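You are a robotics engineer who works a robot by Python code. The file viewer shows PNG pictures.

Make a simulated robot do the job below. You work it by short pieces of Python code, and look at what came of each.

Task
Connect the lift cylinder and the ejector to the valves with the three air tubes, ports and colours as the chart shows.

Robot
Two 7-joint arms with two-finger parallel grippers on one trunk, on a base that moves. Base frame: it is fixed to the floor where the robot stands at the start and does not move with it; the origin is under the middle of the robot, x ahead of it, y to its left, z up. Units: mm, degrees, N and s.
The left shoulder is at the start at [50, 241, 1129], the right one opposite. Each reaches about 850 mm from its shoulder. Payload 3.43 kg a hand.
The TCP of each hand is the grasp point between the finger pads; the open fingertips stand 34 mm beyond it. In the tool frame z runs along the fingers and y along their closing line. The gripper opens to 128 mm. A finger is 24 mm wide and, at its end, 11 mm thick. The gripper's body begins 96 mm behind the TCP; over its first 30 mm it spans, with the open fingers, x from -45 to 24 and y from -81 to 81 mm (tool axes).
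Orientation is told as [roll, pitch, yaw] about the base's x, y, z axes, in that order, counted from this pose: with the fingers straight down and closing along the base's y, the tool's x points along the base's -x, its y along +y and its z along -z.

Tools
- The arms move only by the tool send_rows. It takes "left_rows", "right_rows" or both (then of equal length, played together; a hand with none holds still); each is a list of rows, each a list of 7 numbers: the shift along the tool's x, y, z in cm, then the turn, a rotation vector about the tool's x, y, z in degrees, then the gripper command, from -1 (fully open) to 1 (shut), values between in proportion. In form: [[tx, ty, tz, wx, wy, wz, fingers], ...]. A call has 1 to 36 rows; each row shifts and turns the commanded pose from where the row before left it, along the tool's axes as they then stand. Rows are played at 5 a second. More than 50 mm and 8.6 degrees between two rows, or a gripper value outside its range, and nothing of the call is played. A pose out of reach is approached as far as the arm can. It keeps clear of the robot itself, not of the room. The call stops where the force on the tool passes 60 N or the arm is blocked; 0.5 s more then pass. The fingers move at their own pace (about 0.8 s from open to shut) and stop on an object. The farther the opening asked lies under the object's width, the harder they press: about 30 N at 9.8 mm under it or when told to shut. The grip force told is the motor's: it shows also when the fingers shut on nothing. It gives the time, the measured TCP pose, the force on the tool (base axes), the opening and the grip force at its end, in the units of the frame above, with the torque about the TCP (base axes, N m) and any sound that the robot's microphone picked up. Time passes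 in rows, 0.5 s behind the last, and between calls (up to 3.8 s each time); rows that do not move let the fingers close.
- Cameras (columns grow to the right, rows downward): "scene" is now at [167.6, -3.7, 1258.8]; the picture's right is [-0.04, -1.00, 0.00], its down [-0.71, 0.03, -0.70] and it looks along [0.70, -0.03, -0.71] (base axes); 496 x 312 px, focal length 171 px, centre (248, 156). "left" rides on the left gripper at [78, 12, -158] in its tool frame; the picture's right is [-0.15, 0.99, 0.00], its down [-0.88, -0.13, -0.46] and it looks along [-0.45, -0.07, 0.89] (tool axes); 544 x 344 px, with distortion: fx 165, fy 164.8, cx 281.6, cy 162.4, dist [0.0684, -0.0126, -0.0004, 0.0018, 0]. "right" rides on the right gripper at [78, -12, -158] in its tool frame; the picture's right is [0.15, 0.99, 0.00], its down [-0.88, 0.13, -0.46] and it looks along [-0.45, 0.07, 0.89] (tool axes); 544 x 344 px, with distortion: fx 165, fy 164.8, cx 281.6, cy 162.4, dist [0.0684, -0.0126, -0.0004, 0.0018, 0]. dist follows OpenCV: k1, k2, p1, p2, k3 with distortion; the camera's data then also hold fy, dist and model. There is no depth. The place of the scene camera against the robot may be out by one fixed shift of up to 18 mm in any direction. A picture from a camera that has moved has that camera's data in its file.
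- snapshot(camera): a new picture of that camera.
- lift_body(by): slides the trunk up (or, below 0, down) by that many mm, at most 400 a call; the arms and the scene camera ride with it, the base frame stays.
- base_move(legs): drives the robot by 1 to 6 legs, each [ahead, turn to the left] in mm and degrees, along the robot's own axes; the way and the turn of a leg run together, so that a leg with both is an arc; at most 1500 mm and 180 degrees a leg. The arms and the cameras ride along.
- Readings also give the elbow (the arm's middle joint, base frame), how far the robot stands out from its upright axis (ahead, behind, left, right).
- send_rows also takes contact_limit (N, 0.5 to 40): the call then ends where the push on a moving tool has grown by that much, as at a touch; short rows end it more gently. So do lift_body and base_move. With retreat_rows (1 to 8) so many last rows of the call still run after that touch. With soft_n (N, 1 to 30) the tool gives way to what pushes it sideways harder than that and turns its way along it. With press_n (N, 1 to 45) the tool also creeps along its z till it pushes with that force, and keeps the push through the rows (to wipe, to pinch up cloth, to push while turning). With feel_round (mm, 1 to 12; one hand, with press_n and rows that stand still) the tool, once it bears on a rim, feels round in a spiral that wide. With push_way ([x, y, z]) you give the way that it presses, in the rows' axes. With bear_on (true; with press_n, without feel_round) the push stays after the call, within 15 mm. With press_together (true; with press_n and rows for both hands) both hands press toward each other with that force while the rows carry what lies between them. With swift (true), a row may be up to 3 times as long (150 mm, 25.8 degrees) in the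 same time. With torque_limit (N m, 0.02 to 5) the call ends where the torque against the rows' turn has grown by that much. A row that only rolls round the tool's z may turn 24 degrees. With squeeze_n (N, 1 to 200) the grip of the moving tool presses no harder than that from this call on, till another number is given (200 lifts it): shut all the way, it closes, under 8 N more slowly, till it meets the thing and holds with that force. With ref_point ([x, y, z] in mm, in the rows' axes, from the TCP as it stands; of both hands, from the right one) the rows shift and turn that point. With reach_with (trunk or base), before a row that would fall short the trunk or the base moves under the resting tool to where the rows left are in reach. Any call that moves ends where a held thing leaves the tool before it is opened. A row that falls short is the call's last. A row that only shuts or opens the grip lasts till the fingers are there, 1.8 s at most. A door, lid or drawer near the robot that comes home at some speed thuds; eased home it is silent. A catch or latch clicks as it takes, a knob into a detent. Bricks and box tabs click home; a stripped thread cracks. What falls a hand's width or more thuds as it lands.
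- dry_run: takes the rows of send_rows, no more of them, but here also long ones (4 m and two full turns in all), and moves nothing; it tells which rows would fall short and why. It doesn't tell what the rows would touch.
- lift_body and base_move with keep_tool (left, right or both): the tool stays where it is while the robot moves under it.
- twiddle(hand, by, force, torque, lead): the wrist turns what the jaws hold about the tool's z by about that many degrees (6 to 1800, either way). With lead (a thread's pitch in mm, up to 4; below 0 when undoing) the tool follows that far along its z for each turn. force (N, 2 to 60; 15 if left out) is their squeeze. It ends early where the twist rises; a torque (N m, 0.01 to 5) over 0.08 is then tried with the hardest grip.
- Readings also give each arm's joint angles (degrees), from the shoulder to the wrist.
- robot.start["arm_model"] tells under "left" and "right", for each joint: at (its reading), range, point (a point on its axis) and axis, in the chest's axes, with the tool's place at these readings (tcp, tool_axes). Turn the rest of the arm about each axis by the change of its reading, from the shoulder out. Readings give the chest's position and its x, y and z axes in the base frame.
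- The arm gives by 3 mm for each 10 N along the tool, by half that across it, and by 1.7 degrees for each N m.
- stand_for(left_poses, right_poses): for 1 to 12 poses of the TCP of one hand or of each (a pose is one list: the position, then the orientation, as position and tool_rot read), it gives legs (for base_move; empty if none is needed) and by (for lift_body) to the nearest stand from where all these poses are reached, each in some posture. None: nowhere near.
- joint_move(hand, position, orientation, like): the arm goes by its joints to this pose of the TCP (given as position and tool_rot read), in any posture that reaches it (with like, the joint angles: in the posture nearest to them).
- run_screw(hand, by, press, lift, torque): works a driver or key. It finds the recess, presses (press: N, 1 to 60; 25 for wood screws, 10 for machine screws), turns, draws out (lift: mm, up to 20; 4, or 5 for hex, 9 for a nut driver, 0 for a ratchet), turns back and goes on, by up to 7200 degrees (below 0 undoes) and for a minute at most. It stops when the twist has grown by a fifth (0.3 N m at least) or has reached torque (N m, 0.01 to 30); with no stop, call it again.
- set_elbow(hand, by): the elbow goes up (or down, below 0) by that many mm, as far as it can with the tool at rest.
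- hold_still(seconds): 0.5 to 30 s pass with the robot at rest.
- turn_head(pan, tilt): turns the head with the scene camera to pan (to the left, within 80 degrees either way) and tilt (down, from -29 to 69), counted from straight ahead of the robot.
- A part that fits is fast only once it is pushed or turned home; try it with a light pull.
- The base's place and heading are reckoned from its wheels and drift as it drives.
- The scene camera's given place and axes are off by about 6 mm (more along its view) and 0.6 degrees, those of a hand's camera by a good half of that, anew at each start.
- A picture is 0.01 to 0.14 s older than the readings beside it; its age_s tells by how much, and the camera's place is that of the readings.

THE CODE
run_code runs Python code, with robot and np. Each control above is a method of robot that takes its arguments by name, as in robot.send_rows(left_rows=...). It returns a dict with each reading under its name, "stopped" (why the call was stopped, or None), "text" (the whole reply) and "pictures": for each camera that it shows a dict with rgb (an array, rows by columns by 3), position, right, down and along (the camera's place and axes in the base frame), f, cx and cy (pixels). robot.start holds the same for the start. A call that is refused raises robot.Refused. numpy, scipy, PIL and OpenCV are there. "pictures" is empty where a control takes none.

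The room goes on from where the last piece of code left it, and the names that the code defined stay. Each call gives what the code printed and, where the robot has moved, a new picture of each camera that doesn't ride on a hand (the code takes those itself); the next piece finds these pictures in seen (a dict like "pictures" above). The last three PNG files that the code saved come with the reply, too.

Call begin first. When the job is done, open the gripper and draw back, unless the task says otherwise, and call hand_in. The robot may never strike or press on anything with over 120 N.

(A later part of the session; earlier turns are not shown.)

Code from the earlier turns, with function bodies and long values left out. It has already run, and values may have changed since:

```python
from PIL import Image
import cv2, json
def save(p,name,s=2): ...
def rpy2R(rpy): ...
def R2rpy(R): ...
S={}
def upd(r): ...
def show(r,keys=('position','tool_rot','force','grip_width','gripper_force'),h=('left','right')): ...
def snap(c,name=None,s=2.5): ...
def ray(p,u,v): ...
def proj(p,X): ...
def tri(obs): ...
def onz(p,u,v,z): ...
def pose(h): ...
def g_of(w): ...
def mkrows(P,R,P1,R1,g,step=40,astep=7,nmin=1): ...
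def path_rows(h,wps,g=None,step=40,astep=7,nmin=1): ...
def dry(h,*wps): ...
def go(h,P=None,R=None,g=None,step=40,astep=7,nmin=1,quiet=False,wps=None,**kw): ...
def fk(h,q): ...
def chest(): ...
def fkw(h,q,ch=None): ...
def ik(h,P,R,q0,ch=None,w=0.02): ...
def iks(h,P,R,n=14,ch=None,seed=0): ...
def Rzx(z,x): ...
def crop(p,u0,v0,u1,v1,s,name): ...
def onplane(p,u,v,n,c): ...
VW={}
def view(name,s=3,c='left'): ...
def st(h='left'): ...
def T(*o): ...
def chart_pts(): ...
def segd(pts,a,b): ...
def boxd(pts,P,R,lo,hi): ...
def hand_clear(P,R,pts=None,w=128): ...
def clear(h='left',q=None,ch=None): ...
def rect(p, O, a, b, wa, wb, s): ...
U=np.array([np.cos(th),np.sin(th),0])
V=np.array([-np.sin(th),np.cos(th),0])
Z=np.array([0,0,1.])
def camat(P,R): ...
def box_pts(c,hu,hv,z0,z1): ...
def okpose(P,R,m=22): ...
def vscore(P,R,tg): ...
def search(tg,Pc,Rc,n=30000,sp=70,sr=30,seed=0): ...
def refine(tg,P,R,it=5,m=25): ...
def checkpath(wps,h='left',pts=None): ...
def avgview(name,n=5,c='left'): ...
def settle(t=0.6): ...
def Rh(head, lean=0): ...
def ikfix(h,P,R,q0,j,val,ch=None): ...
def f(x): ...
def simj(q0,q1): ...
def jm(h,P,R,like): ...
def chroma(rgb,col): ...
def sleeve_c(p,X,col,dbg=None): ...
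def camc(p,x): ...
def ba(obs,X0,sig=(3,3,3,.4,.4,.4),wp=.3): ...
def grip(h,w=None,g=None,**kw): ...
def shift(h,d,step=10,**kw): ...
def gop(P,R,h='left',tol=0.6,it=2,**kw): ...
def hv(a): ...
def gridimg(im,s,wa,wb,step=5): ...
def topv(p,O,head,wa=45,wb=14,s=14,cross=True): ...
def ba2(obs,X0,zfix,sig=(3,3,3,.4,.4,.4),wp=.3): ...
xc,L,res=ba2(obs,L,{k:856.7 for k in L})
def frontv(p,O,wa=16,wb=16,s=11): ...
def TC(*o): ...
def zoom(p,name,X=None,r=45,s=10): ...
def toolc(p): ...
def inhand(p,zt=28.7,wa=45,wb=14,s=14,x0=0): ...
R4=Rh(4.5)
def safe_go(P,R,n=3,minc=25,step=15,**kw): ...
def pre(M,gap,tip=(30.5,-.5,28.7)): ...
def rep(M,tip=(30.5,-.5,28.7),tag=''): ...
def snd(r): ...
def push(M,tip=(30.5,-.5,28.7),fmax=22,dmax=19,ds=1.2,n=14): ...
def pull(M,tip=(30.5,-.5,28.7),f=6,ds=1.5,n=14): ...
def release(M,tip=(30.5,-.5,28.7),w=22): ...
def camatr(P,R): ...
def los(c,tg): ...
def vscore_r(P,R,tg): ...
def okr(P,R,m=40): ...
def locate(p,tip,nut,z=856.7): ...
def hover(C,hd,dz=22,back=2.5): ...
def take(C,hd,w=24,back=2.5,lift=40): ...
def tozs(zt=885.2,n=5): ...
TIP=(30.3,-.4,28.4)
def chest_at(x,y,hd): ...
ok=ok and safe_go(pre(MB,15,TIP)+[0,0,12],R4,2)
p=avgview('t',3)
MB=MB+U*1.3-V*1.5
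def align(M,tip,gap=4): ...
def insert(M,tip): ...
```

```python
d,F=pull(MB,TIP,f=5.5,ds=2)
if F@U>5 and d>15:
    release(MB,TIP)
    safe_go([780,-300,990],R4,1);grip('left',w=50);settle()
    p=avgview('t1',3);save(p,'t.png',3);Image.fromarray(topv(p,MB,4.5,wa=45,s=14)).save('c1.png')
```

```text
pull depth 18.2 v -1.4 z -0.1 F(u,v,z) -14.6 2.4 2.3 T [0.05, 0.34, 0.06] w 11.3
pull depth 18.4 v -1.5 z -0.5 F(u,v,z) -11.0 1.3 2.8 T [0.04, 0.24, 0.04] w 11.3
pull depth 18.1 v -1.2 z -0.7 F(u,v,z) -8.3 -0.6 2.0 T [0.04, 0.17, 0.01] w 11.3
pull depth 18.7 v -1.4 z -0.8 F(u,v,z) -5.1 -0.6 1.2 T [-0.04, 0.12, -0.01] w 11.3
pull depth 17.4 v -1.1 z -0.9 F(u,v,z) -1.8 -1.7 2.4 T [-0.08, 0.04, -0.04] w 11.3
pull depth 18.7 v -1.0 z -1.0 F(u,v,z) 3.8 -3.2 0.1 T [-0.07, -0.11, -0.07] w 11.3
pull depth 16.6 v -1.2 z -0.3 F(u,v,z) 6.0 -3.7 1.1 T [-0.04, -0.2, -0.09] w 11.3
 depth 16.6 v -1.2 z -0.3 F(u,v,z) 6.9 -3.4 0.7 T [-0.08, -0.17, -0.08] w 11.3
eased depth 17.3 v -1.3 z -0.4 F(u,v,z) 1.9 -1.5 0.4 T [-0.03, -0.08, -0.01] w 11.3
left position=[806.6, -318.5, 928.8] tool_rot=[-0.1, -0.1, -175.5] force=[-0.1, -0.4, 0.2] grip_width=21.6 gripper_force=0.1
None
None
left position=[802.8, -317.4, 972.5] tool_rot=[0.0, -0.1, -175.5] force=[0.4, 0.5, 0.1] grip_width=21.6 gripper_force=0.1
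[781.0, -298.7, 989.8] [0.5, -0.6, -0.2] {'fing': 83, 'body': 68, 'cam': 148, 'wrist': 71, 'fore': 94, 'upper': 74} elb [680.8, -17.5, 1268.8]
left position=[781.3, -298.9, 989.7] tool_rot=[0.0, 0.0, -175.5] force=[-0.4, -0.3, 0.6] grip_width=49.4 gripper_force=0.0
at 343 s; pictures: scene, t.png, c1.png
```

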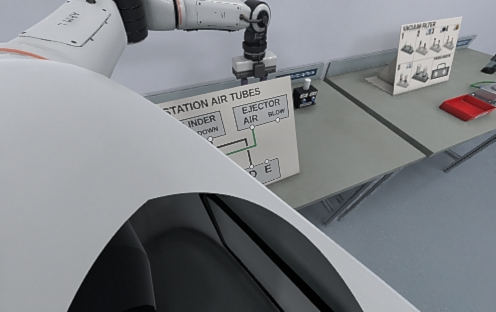

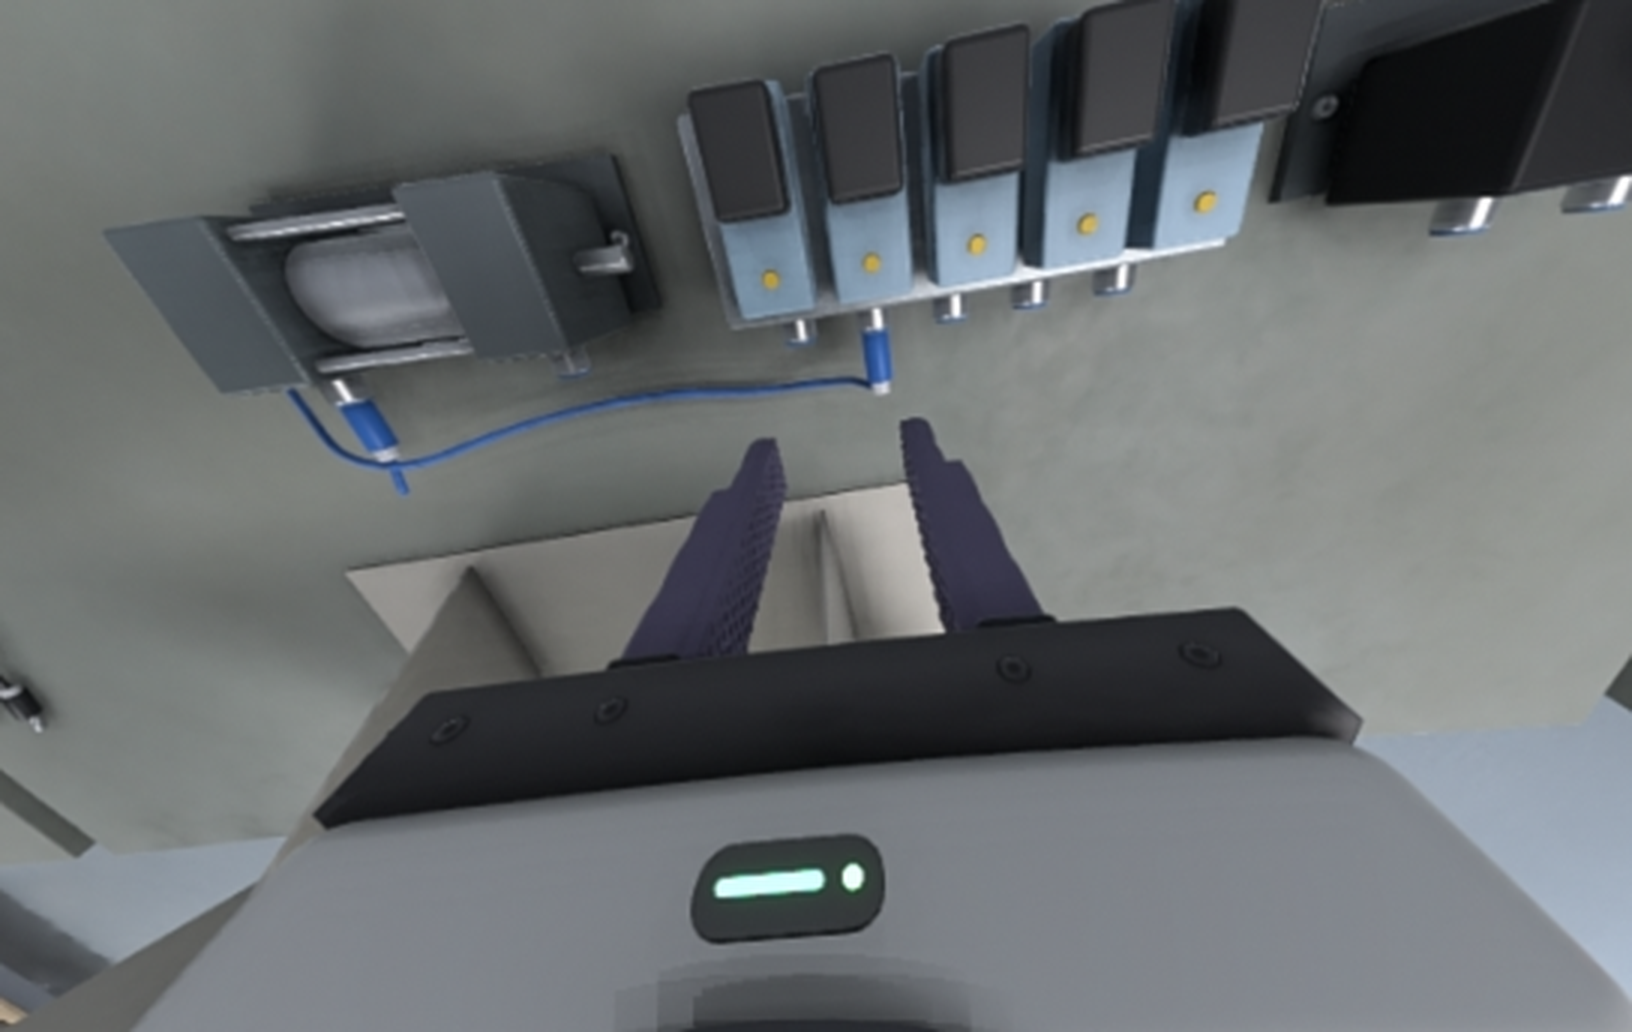

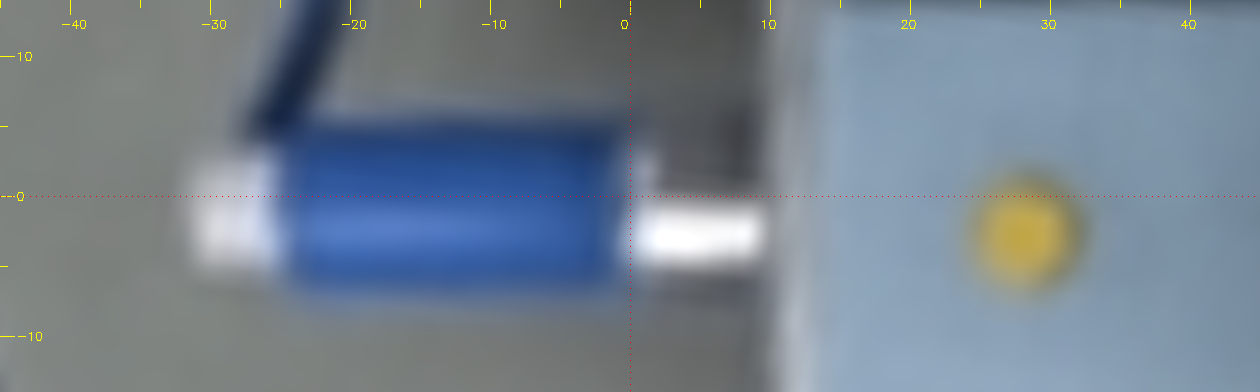

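```python
grip('left',w=110)
safe_go([752,-200,1000],R4,2);settle();avgview('h1',3)
safe_go([835,-200,1020],R4,2);settle();avgview('h2',3)
def hose_prof(n1,n2,col,vs,u0=-70,u1=15,O=None):
    O=MB if O is None else O
    out=[]
    for v in vs:
        best=None
        Uu,Zz=np.meshgrid(np.arange(u0,u1,.5),np.arange(850,930,.5))
        X=np.array([O[0],O[1],0])+V*v+Uu[...,None]*U+Zz[...,None]*Z;sc=1
        for n in(n1,n2):
            uv=proj(camc(VW[n],xc),X.reshape(-1,3)).reshape(*Uu.shape,2).astype(np.float32)
            sc=sc*np.maximum(0,cv2.remap(chroma(VW[n]['rgb'],col).astype(np.float32),uv[...,0],uv[...,1],cv2.INTER_CUBIC))
        i=np.unravel_index(np.argmax(sc),sc.shape);out.append((v,Uu[i],Zz[i],round(float(sc[i]),3)))
    return out
for o in hose_prof('h1','h2','blue',[15,25,36,50,70,100,125,149,170,200,230],u1=-4):print(o)
save(VW['h1'],'t.png',3)
```

```text
left position=[781.2, -298.9, 989.7] tool_rot=[0.0, 0.0, -175.5] force=[-0.2, 0.2, -0.3] grip_width=109.6 gripper_force=0.2
[764.8, -250.7, 994.9] [0.6, 0.3, 0.2] {'fing': 72, 'body': 57, 'cam': 138, 'wrist': 62, 'fore': 96, 'upper': 74} elb [683.2, 35.8, 1270.5]
[753.9, -199.8, 1000.2] [0.7, -0.5, -0.1] {'fing': 65, 'body': 50, 'cam': 132, 'wrist': 58, 'fore': 87, 'upper': 62} elb [677.5, 93.6, 1254.6]
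[793.9, -200.6, 1010.5] [0.3, 0.2, -0.1] {'fing': 105, 'body': 90, 'cam': 172, 'wrist': 99, 'fore': 93, 'upper': 64} elb [680.3, 75.0, 1257.8]
[834.3, -200.2, 1020.7] [-0.1, 0.1, 0.4] {'fing': 147, 'body': 132, 'cam': 214, 'wrist': 140, 'fore': 96, 'upper': 66} elb [680.3, 57.2, 1264.4]
(15, np.float64(-6.0), np.float64(927.5), 0.126)
(25, np.float64(-23.0), np.float64(889.0), 0.021)
(36, np.float64(-26.5), np.float64(873.0), 0.025)
(50, np.float64(-27.5), np.float64(868.0), 0.042)
(70, np.float64(-28.0), np.float64(864.0), 0.049)
(100, np.float64(-24.5), np.float64(863.5), 0.039)
(125, np.float64(-22.0), np.float64(866.5), 0.04)
(149, np.float64(-21.5), np.float64(872.5), 0.042)
(170, np.float64(-23.0), np.float64(873.5), 0.037)
(200, np.float64(-25.5), np.float64(885.5), 0.044)
(230, np.float64(-26.5), np.float64(929.5), 0.022)
at 350 s; pictures: scene, t.png
```

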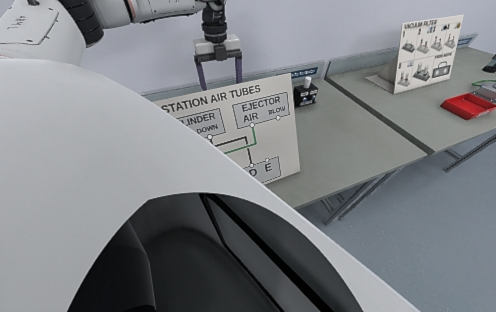

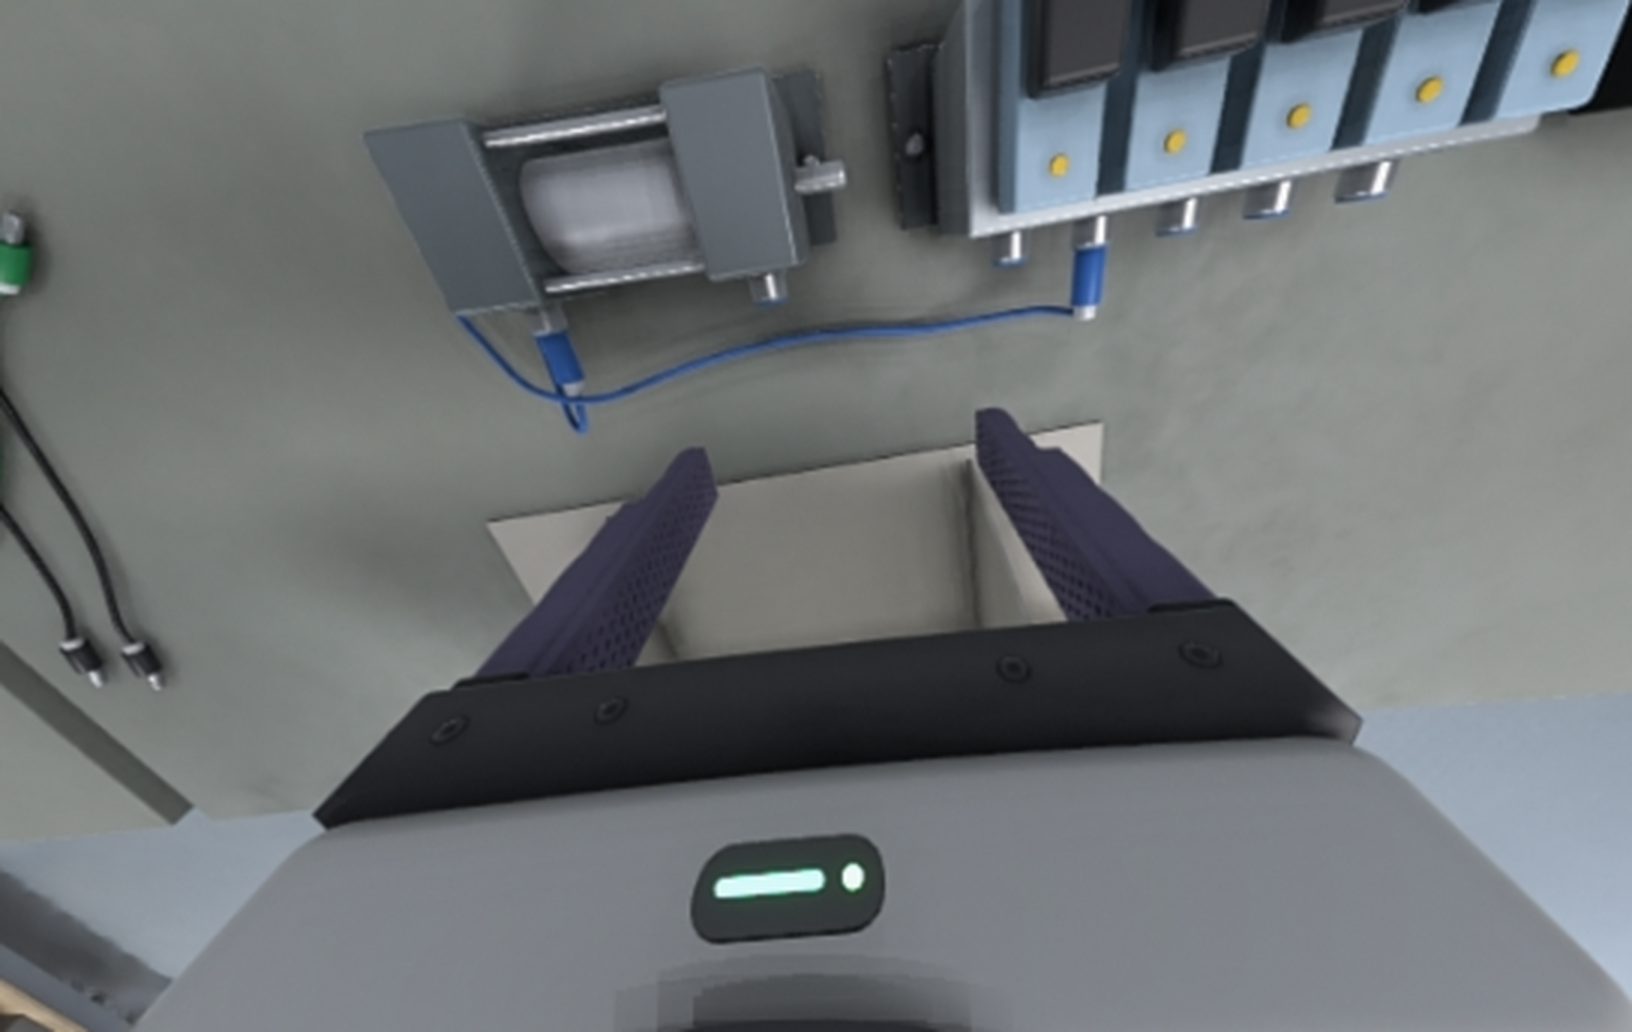

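```python
grip('left',w=60)
ok=safe_go([790,-60,1010],R4,2) and safe_go([770,110,990],R4,2);st();settle();view('t')
r=upd(robot.base_move(legs=[[0,24]],keep_tool='left'));print(r['stopped'],S['robot x, y, heading']);show(r);st()
wp=[([770,170,975],Rh(-90)),([700,260,960],Rh(-175)),([575,345,935],Rh(170))]
checkpath(wp);dry('left',*wp)
```

```text
left position=[834.3, -200.1, 1020.6] tool_rot=[0.0, 0.1, -175.5] force=[0.5, -0.3, -0.1] grip_width=60.1 gripper_force=0.0
[813.4, -131.2, 1016.7] [-0.4, 0.5, 0.5] {'fing': 141, 'body': 120, 'cam': 200, 'wrist': 126, 'fore': 84, 'upper': 62} elb [666.5, 129.6, 1236.8]
[789.5, -59.0, 1008.9] [0.3, 0.0, -0.6] {'fing': 118, 'body': 103, 'cam': 182, 'wrist': 108, 'fore': 71, 'upper': 79} elb [634.5, 197.0, 1203.2]
[778.6, 25.6, 998.2] [-0.2, -0.4, -0.3] {'fing': 112, 'body': 97, 'cam': 179, 'wrist': 103, 'fore': 77, 'upper': 116} elb [588.8, 248.2, 1177.4]
[771.1, 109.7, 988.2] [-0.4, -0.5, 0.3] {'fing': 121, 'body': 101, 'cam': 178, 'wrist': 107, 'fore': 107, 'upper': 154} elb [534.4, 295.0, 1187.7]
q [103.4, 125.2, -94.7, 105.2, -96.2, 97.8, 46.1] elbow [534.4, 295.0, 1187.7] chest z 1225.3
None [141.6, -40.4, -37.7]
left position=[770.7, 110.8, 989.8] tool_rot=[-0.2, 0.1, -175.4] force=[-1.0, -0.4, 0.8] grip_width=60.1 gripper_force=0.1
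right position=[144.9, -462.0, 1102.1] tool_rot=[-0.3, 0.6, -127.5] force=[-0.1, 0.5, -0.6] grip_width=127.5 gripper_force=0.1
q [97.1, 82.7, -97.6, 94.1, -89.3, 89.5, 53.6] elbow [555.4, 322.8, 1229.2] chest z 1224.1
{'fing': 100, 'body': 69, 'cam': 74, 'wrist': 109, 'fore': 124, 'upper': 207, 'dev_fing': 60, 'dev_body': 161, 'dev_cam': 198, 'dev_wrist': 210, 'elbowz': 1212, 'ikok': -1} [  77.3  136.3  -97.7  120.   -90.4   71.3 -169. ]
every row is in reach
at 363 s; pictures: scene, t.png
```

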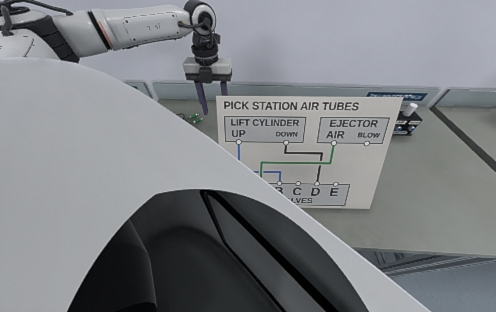

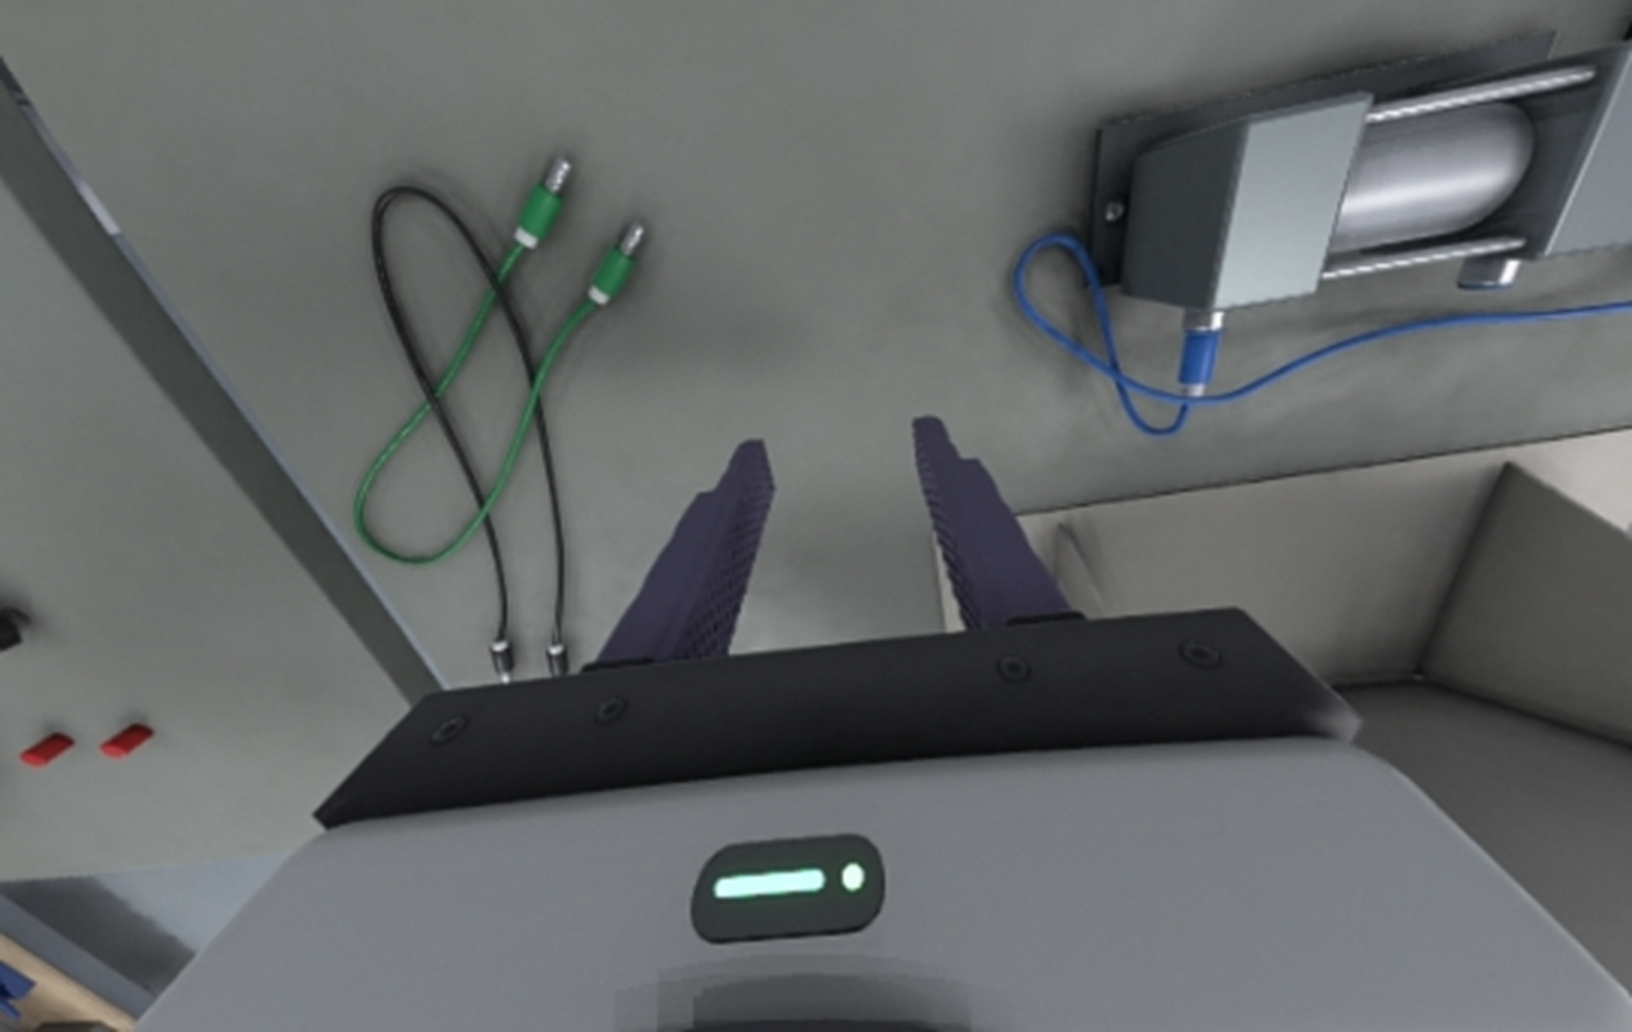

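```python
p=VW['t']
K1=onz(camc(p,xc),557/3,660/3,856.7);K2=onz(camc(p,xc),503/3,657/3,856.7);print(K1,K2)
Ck,hk=locate(VW['c3'],(301,421),(360,385));print(Ck);Ck2,hk2=locate(VW['c3'],(217,349),(280,306));print(Ck2)
for hd_ in(-37.7,-25):
  ch=chest_at(141,-40,hd_)
  for j1 in(20,40,60,80,100):
    q,e=ikfix('left',np.r_[Ck[:2],885],Rh(hk),np.array([77,130,-97,120,-90,71,-160.]),0,j1,ch);print(hd_,q,round(e),fkw('left',q,ch)[2][3])
```

```text
[572.5 342.  856.7] [579.  380.4 856.7]
len 40.1 head 169.6
[569.3 345.3 856.7]
len 41.8 head 169.6
[577.1 384.2 856.7]
-37.7 [  20.3  128.4  -86.8  119.7  -71.4   24.7 -171. ] 4 [ 436.5  359.3 1390.1]
-37.7 [  40.   128.7  -94.9  118.7  -79.7   36.8 -169.3] 0 [ 392.1  392.5 1359.2]
-37.7 [  60.   130.6 -102.3  118.7  -88.6   49.9 -167.4] 0 [ 349.9  416.8 1313.7]
-37.7 [  80.   134.4 -108.3  118.7  -96.3   64.3 -168.1] 0 [ 312.6  429.1 1253. ]
-37.7 [ 100.   139.8 -112.2  118.7 -104.4   80.1 -171. ] 0 [ 284.9  424.3 1177.5]
-25 [  20.   115.8  -64.1  116.9  -82.6   43.1 -160.5] 0 [ 380.2  431.2 1338.3]
-25 [  40.   112.8  -76.7  116.9  -88.5   52.  -159.5] 0 [ 355.8  449.5 1305.2]
-25 [  60.   111.9  -90.3  116.9  -93.    59.9 -159.7] 0 [ 336.5  460.4 1272.4]
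-25 [  80.   112.9 -103.8  116.9  -97.2   67.7 -160.5] 0 [ 319.7  466.2 1237. ]
-25 [ 100.   116.  -116.4  116.9 -102.    76.6 -162. ] 0 [ 304.1  466.2 1194.4]
at 363 s; pictures: none, as the robot has not moved
```

```python
grip('left',w=26)
r=go('left',wps=[([770,200,975],Rh(-5)),([745,305,935],Rh(-12))],step=25);settle();st()
p=avgview('k0',3);save(p,'t.png',3)
def mapv(p,O,wa,wb,s,z=852.2):
    # up = +x, left = +y
    im=rect(camc(p,xc),[O[0],O[1],z],[0,-1,0],[1,0,0],wa,wb,s).copy()
    for y in range(int((O[1]-wa)//50+1)*50,int(O[1]+wa),50):
        c=int((O[1]+wa-y)*s);im[::5,c]=(255,255,0);cv2.putText(im,str(y),(c+2,14),0,.45,(255,255,0),1)
    for x in range(int((O[0]-wb)//50+1)*50,int(O[0]+wb),50):
        c=int((O[0]+wb-x)*s);im[c,::5]=(255,255,0);cv2.putText(im,str(x),(2,c-2),0,.45,(255,255,0),1)
    return im
Image.fromarray(mapv(p,(720,300),170,200,3)).save('c1.png')
```

```text
left position=[770.7, 110.8, 989.8] tool_rot=[-0.2, 0.1, -175.4] force=[-0.5, 0.0, -0.2] grip_width=25.9 gripper_force=0.0
left position=[745.6, 306.4, 934.4] tool_rot=[0.0, -0.1, 168.1] force=[0.4, 0.3, -1.0] grip_width=25.9 gripper_force=0.0
q [90.2, 105.1, -99.2, 89.4, -89.9, 81.0, 9.9] elbow [464.9, 396.4, 1214.3] chest z 1220.7
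at 367 s; pictures: scene, t.png, c1.png
```

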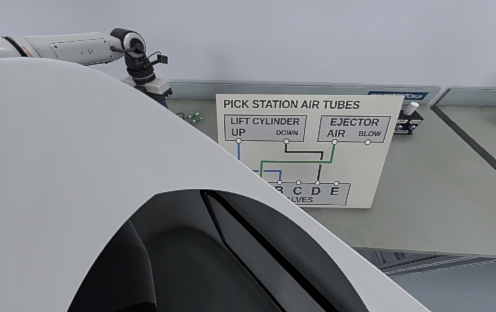

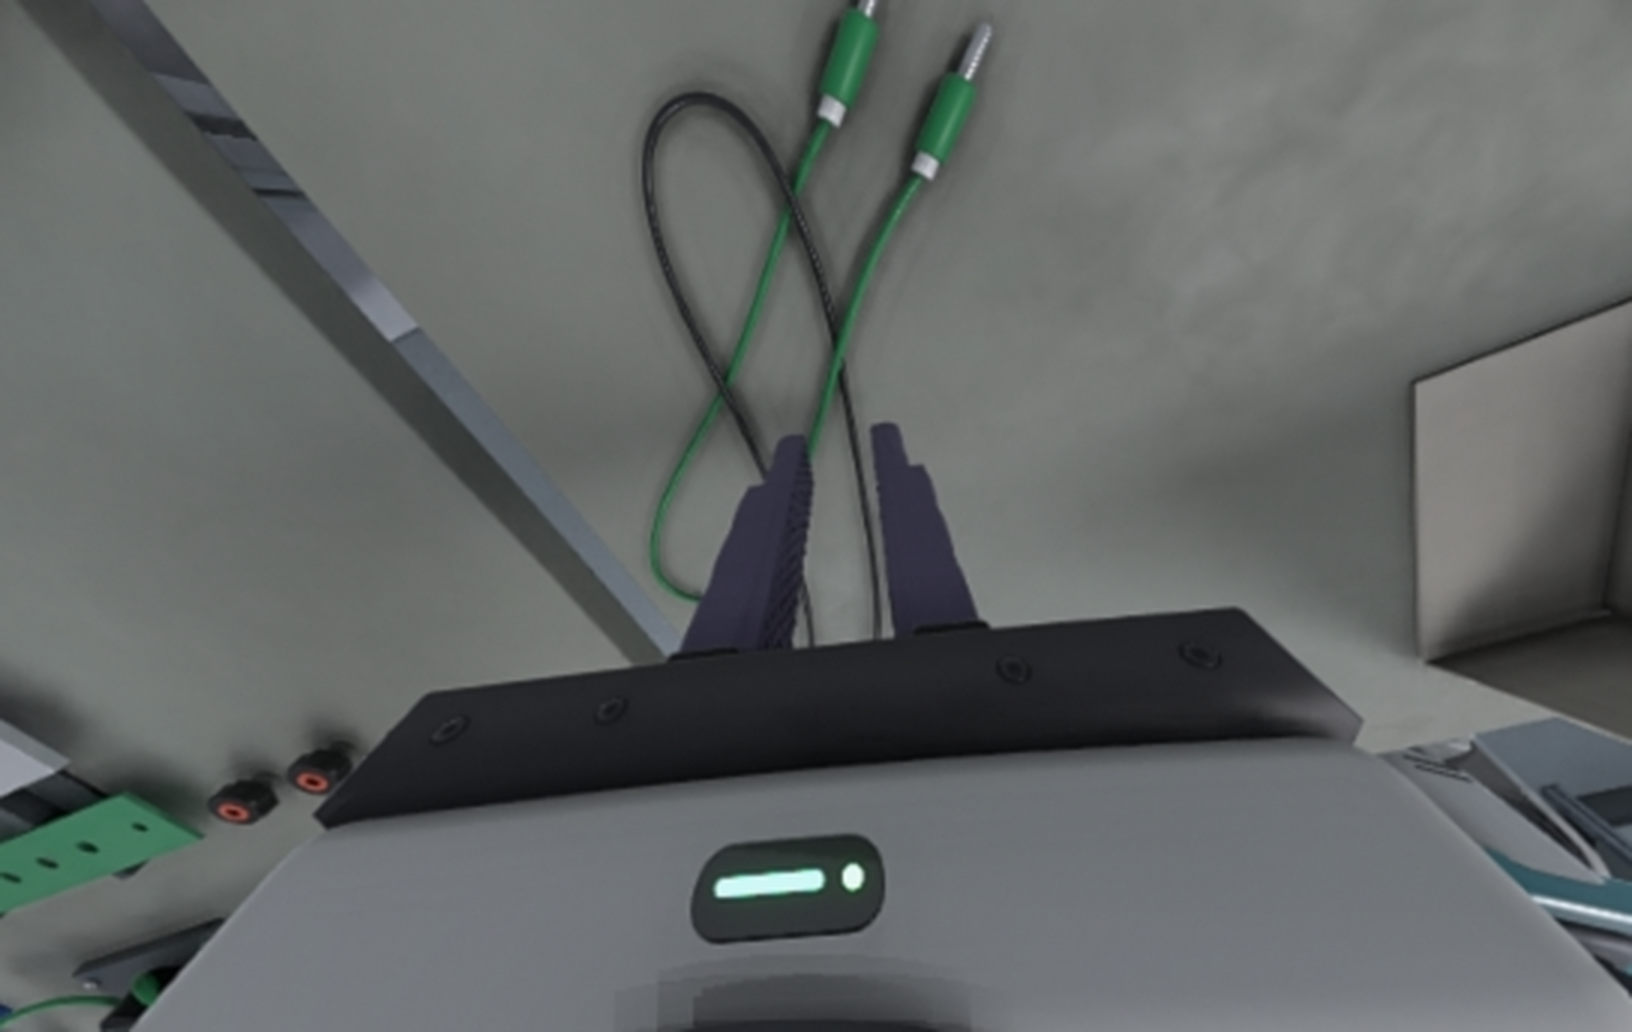

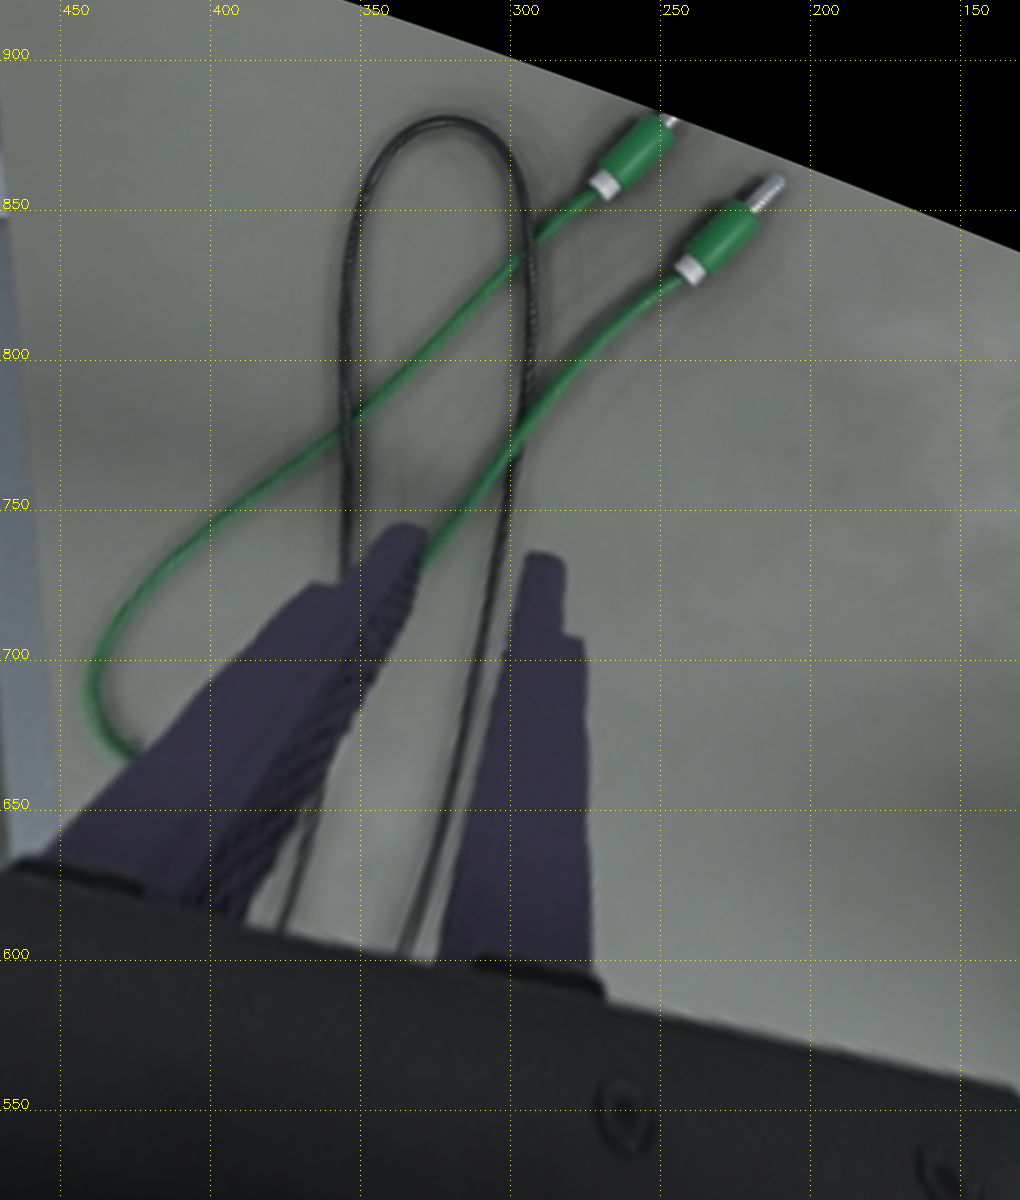

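```python
H=np.array([705,310.3,884.9]);Rk=Rh(-11)
checkpath([(H,Rk),([520,262,890],Rk)]);dry('left',(H,Rk),([520,262,890],Rk))
grip('left',w=14)
gop(H+[0,0,14],Rk,step=12);p=avgview('t',2)
Image.fromarray(topv(p,[705,310.3,852.2],-11,wb=35)).save('c1.png')
```

```text
{'fing': 139, 'body': 130, 'cam': 153, 'wrist': 173, 'fore': 176, 'upper': 248, 'dev_fing': 254, 'dev_body': 253, 'dev_cam': 275, 'dev_wrist': 309, 'elbowz': 1217, 'ikok': 0} [  81.5  136.5 -110.6  137.4 -105.9   67.7   29.6]
every row is in reach
left position=[746.2, 305.4, 932.4] tool_rot=[0.0, -0.1, 168.0] force=[-0.1, 0.5, 0.6] grip_width=14.1 gripper_force=0.1
left position=[705.2, 311.5, 898.7] tool_rot=[0.4, 0.1, 169.0] force=[-0.2, -0.1, 0.6] grip_width=14.1 gripper_force=0.0
at 372 s; pictures: scene, c1.png
```

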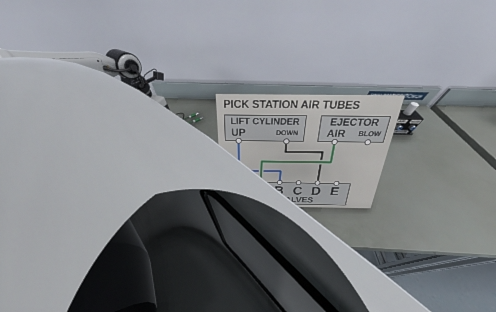

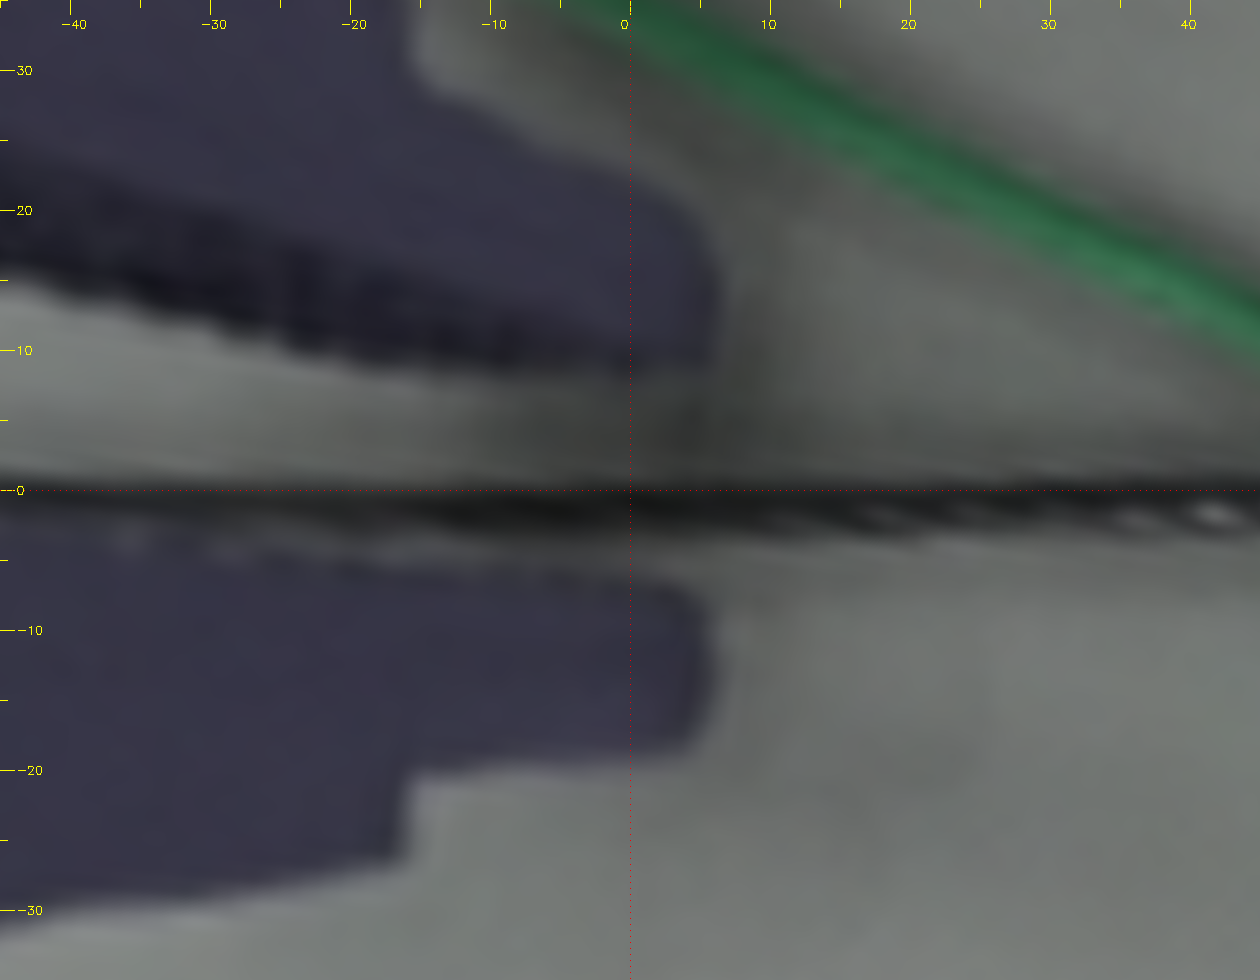

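```python
shift('left',hv(79)*-2+[0,0,-9],step=3,contact_limit=3)
r=shift('left',[0,0,-8],step=.7,contact_limit=2.5);print(r['stopped']);settle();show(S,h='left')
shift('left',[0,0,.4],step=.4);settle();z=tozs(884.7,3)
grip('left',w=1.0);settle();show(S,h='left')
shift('left',[0,0,5],step=2)
r=go('left',[610,285,891],Rk,step=8);settle()
p=avgview('t',2);save(p,'t.png',3)
```

```text
stopped in row 12 (left hand): the force on the tool changed by as much as was asked; the commanded pose now lies on the row's line, as far along as the tool got
left position=[705.6, 308.4, 884.2] tool_rot=[0.4, 0.1, 168.9] force=[-0.3, 0.0, -0.2] grip_width=14.1 gripper_force=0.0
z 884.9 [0.9, 0.0, 0.7]
left position=[705.5, 308.4, 884.2] tool_rot=[0.4, 0.1, 169.0] force=[0.2, -0.5, 0.5] grip_width=2.6 gripper_force=30.0
left position=[705.5, 308.4, 884.2] tool_rot=[0.4, 0.1, 169.0] force=[-0.1, 0.3, -0.2] grip_width=2.6 gripper_force=29.9
left position=[608.7, 286.2, 891.0] tool_rot=[-0.2, 0.0, 169.0] force=[1.0, -0.2, 0.2] grip_width=2.5 gripper_force=29.6
at 384 s; pictures: scene, t.png
```

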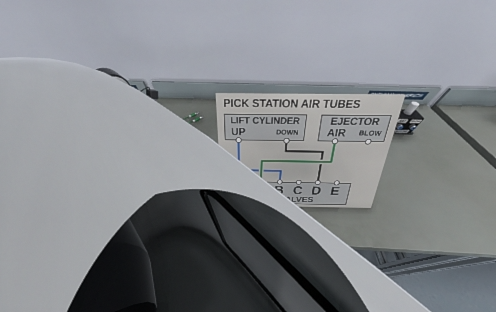

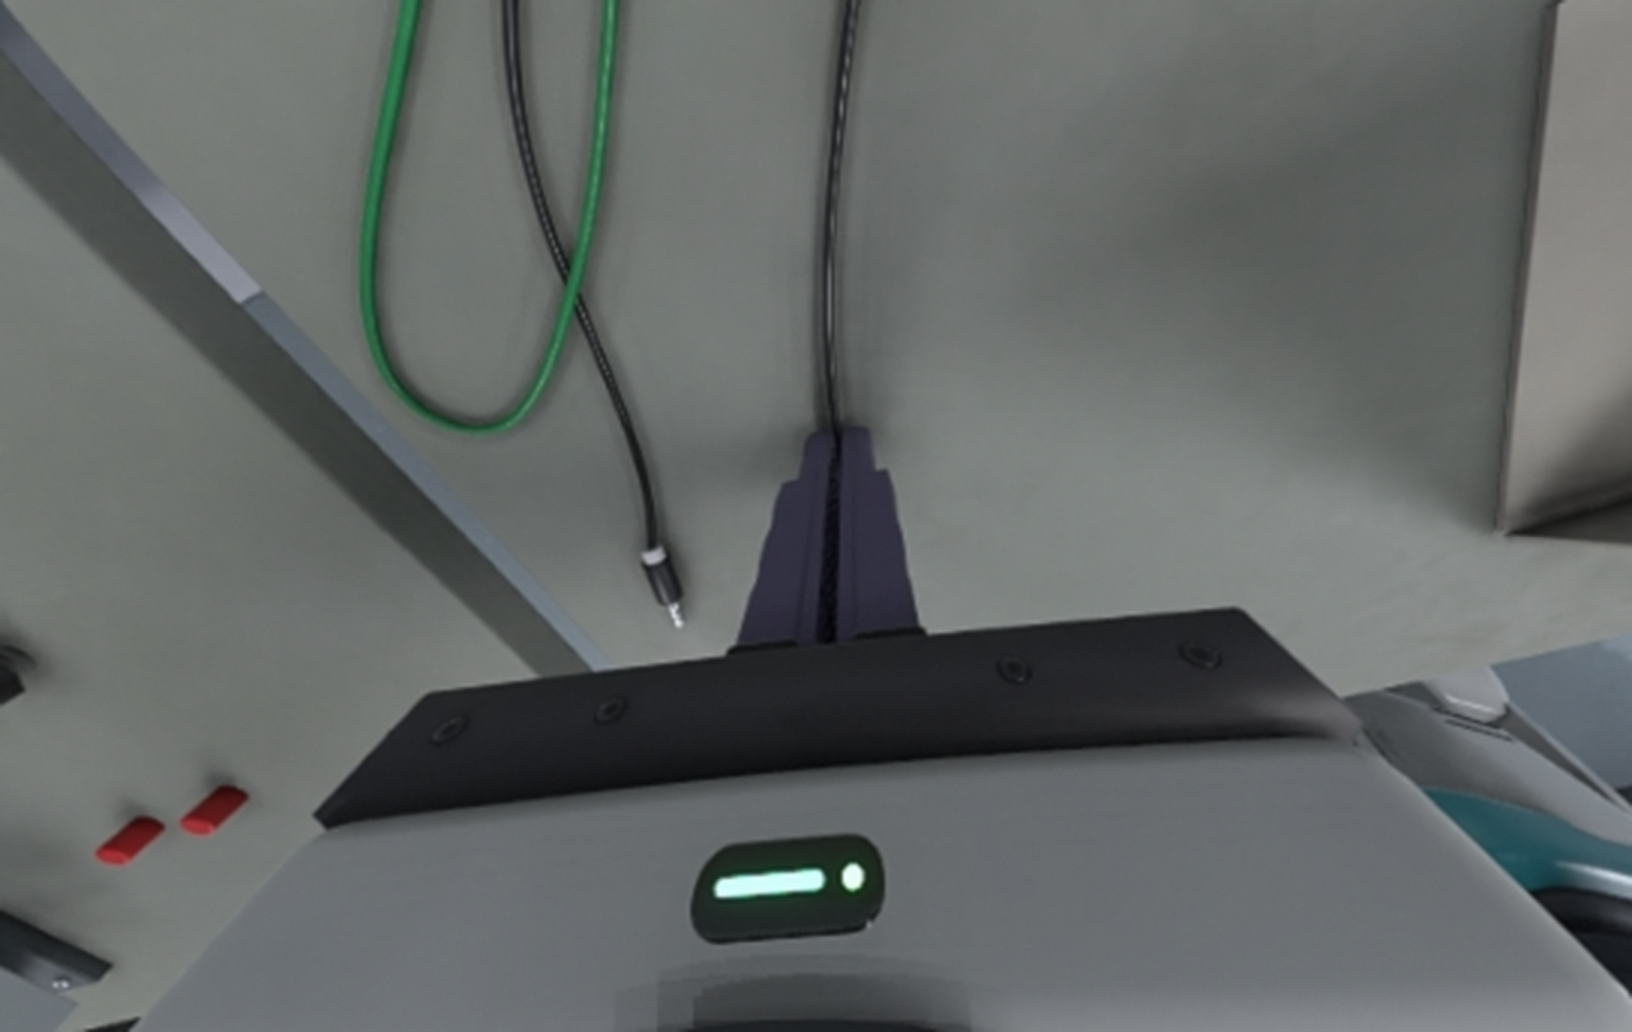

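```python
shift('left',[0,0,-4],step=2,contact_limit=3);grip('left',w=16)
shift('left',[0,0,40],step=10);grip('left',w=120)
r=go('left',[660,290,1040],Rh(-5,15),step=25);settle();st();print(clear())
p=avgview('k1',2);save(p,'t.png',3)
```

```text
left position=[608.0, 283.8, 887.1] tool_rot=[-0.1, 0.0, 169.0] force=[0.5, -0.3, 0.3] grip_width=15.6 gripper_force=0.0
left position=[609.1, 284.1, 926.8] tool_rot=[-0.1, 0.0, 169.0] force=[0.3, 0.5, 0.8] grip_width=120.2 gripper_force=0.1
left position=[659.7, 290.2, 1039.3] tool_rot=[0.0, 14.9, 175.1] force=[1.0, 0.2, 0.0] grip_width=120.2 gripper_force=0.0
q [87.9, 130.5, -81.5, 122.9, -91.6, 81.5, 25.5] elbow [330.7, 429.0, 1238.3] chest z 1228.5
{'fing': 160, 'body': 158, 'cam': 210, 'wrist': 203, 'fore': 230, 'upper': 255}
at 391 s; pictures: scene, t.png
```

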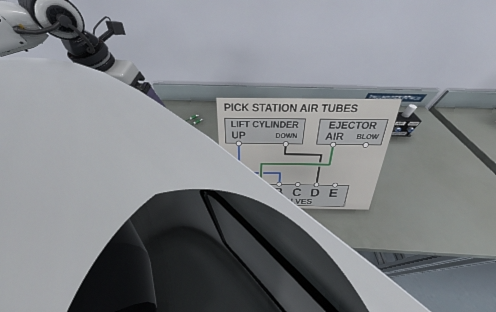

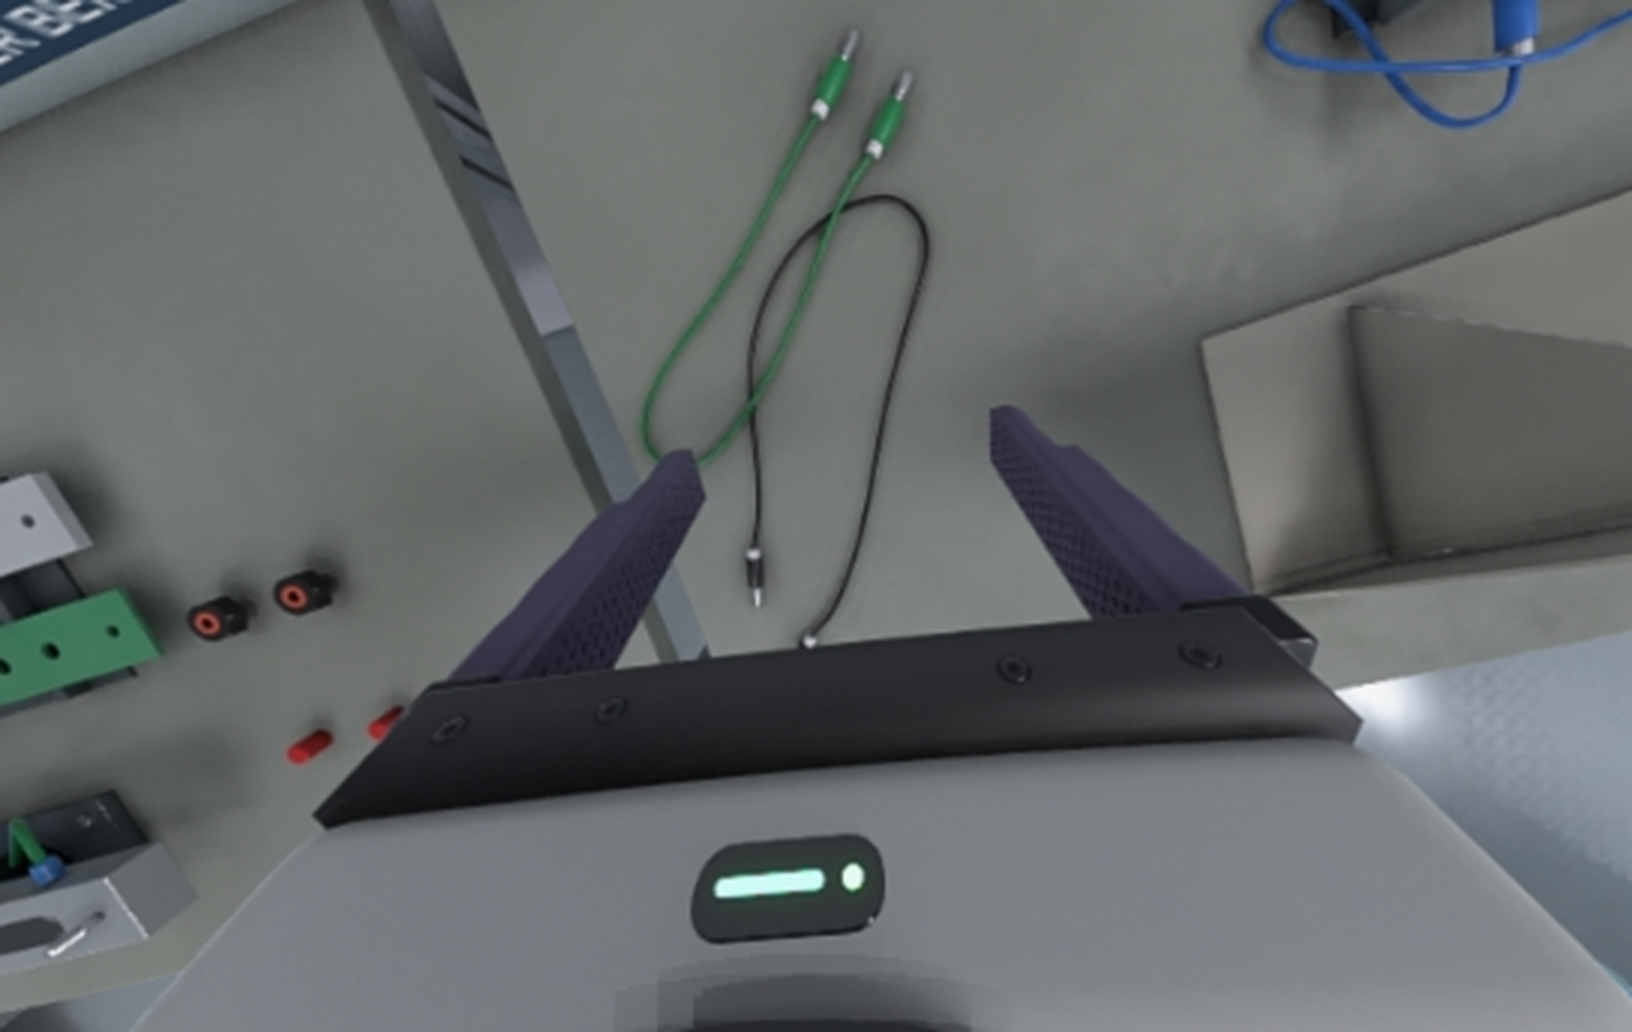

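```python
p=VW['k1'];Ck2,hk2=locate(p,(757,606),(754,554));print(Ck2,onz(camc(p,xc),808/3,640/3,856.7))
for hd_ in(-37.7,-25,-15):
  ch=chest_at(141,-40,hd_)
  for j1 in(40,80):
    q,e=ikfix('left',np.r_[Ck2[:2],885],Rh(hk2),np.array([77,130,-97,120,-90,71,-160.]),0,j1,ch);print(hd_,q,round(e),fkw('left',q,ch)[2][3])
```

```text
len 42.1 head 168.2
[572.3 385.1 856.7] [510.3 358.8 856.7]
-37.7 [  40.5  129.1  -97.3  115.4  -81.7   36.1 -171. ] 12 [ 389.   393.2 1359.1]
-37.7 [  79.5  134.9 -108.4  114.7  -97.3   64.  -171. ] 12 [ 309.7  428.7 1255.2]
-25 [  40.   114.6  -79.2  111.1  -82.9   50.1 -170.9] 0 [ 348.7  449.3 1311.4]
-25 [  80.   115.1 -103.8  111.1  -94.4   67.1 -170.4] 0 [ 308.2  467.1 1238.9]
-15 [  40.    98.8  -65.3  107.2  -90.8   64.2 -166.6] 0 [ 319.6  481.8 1251.9]
-15 [  80.    98.1 -100.5  107.2  -94.9   70.1 -166.9] 0 [ 308.5  485.4 1224.5]
at 391 s; pictures: none, as the robot has not moved
```

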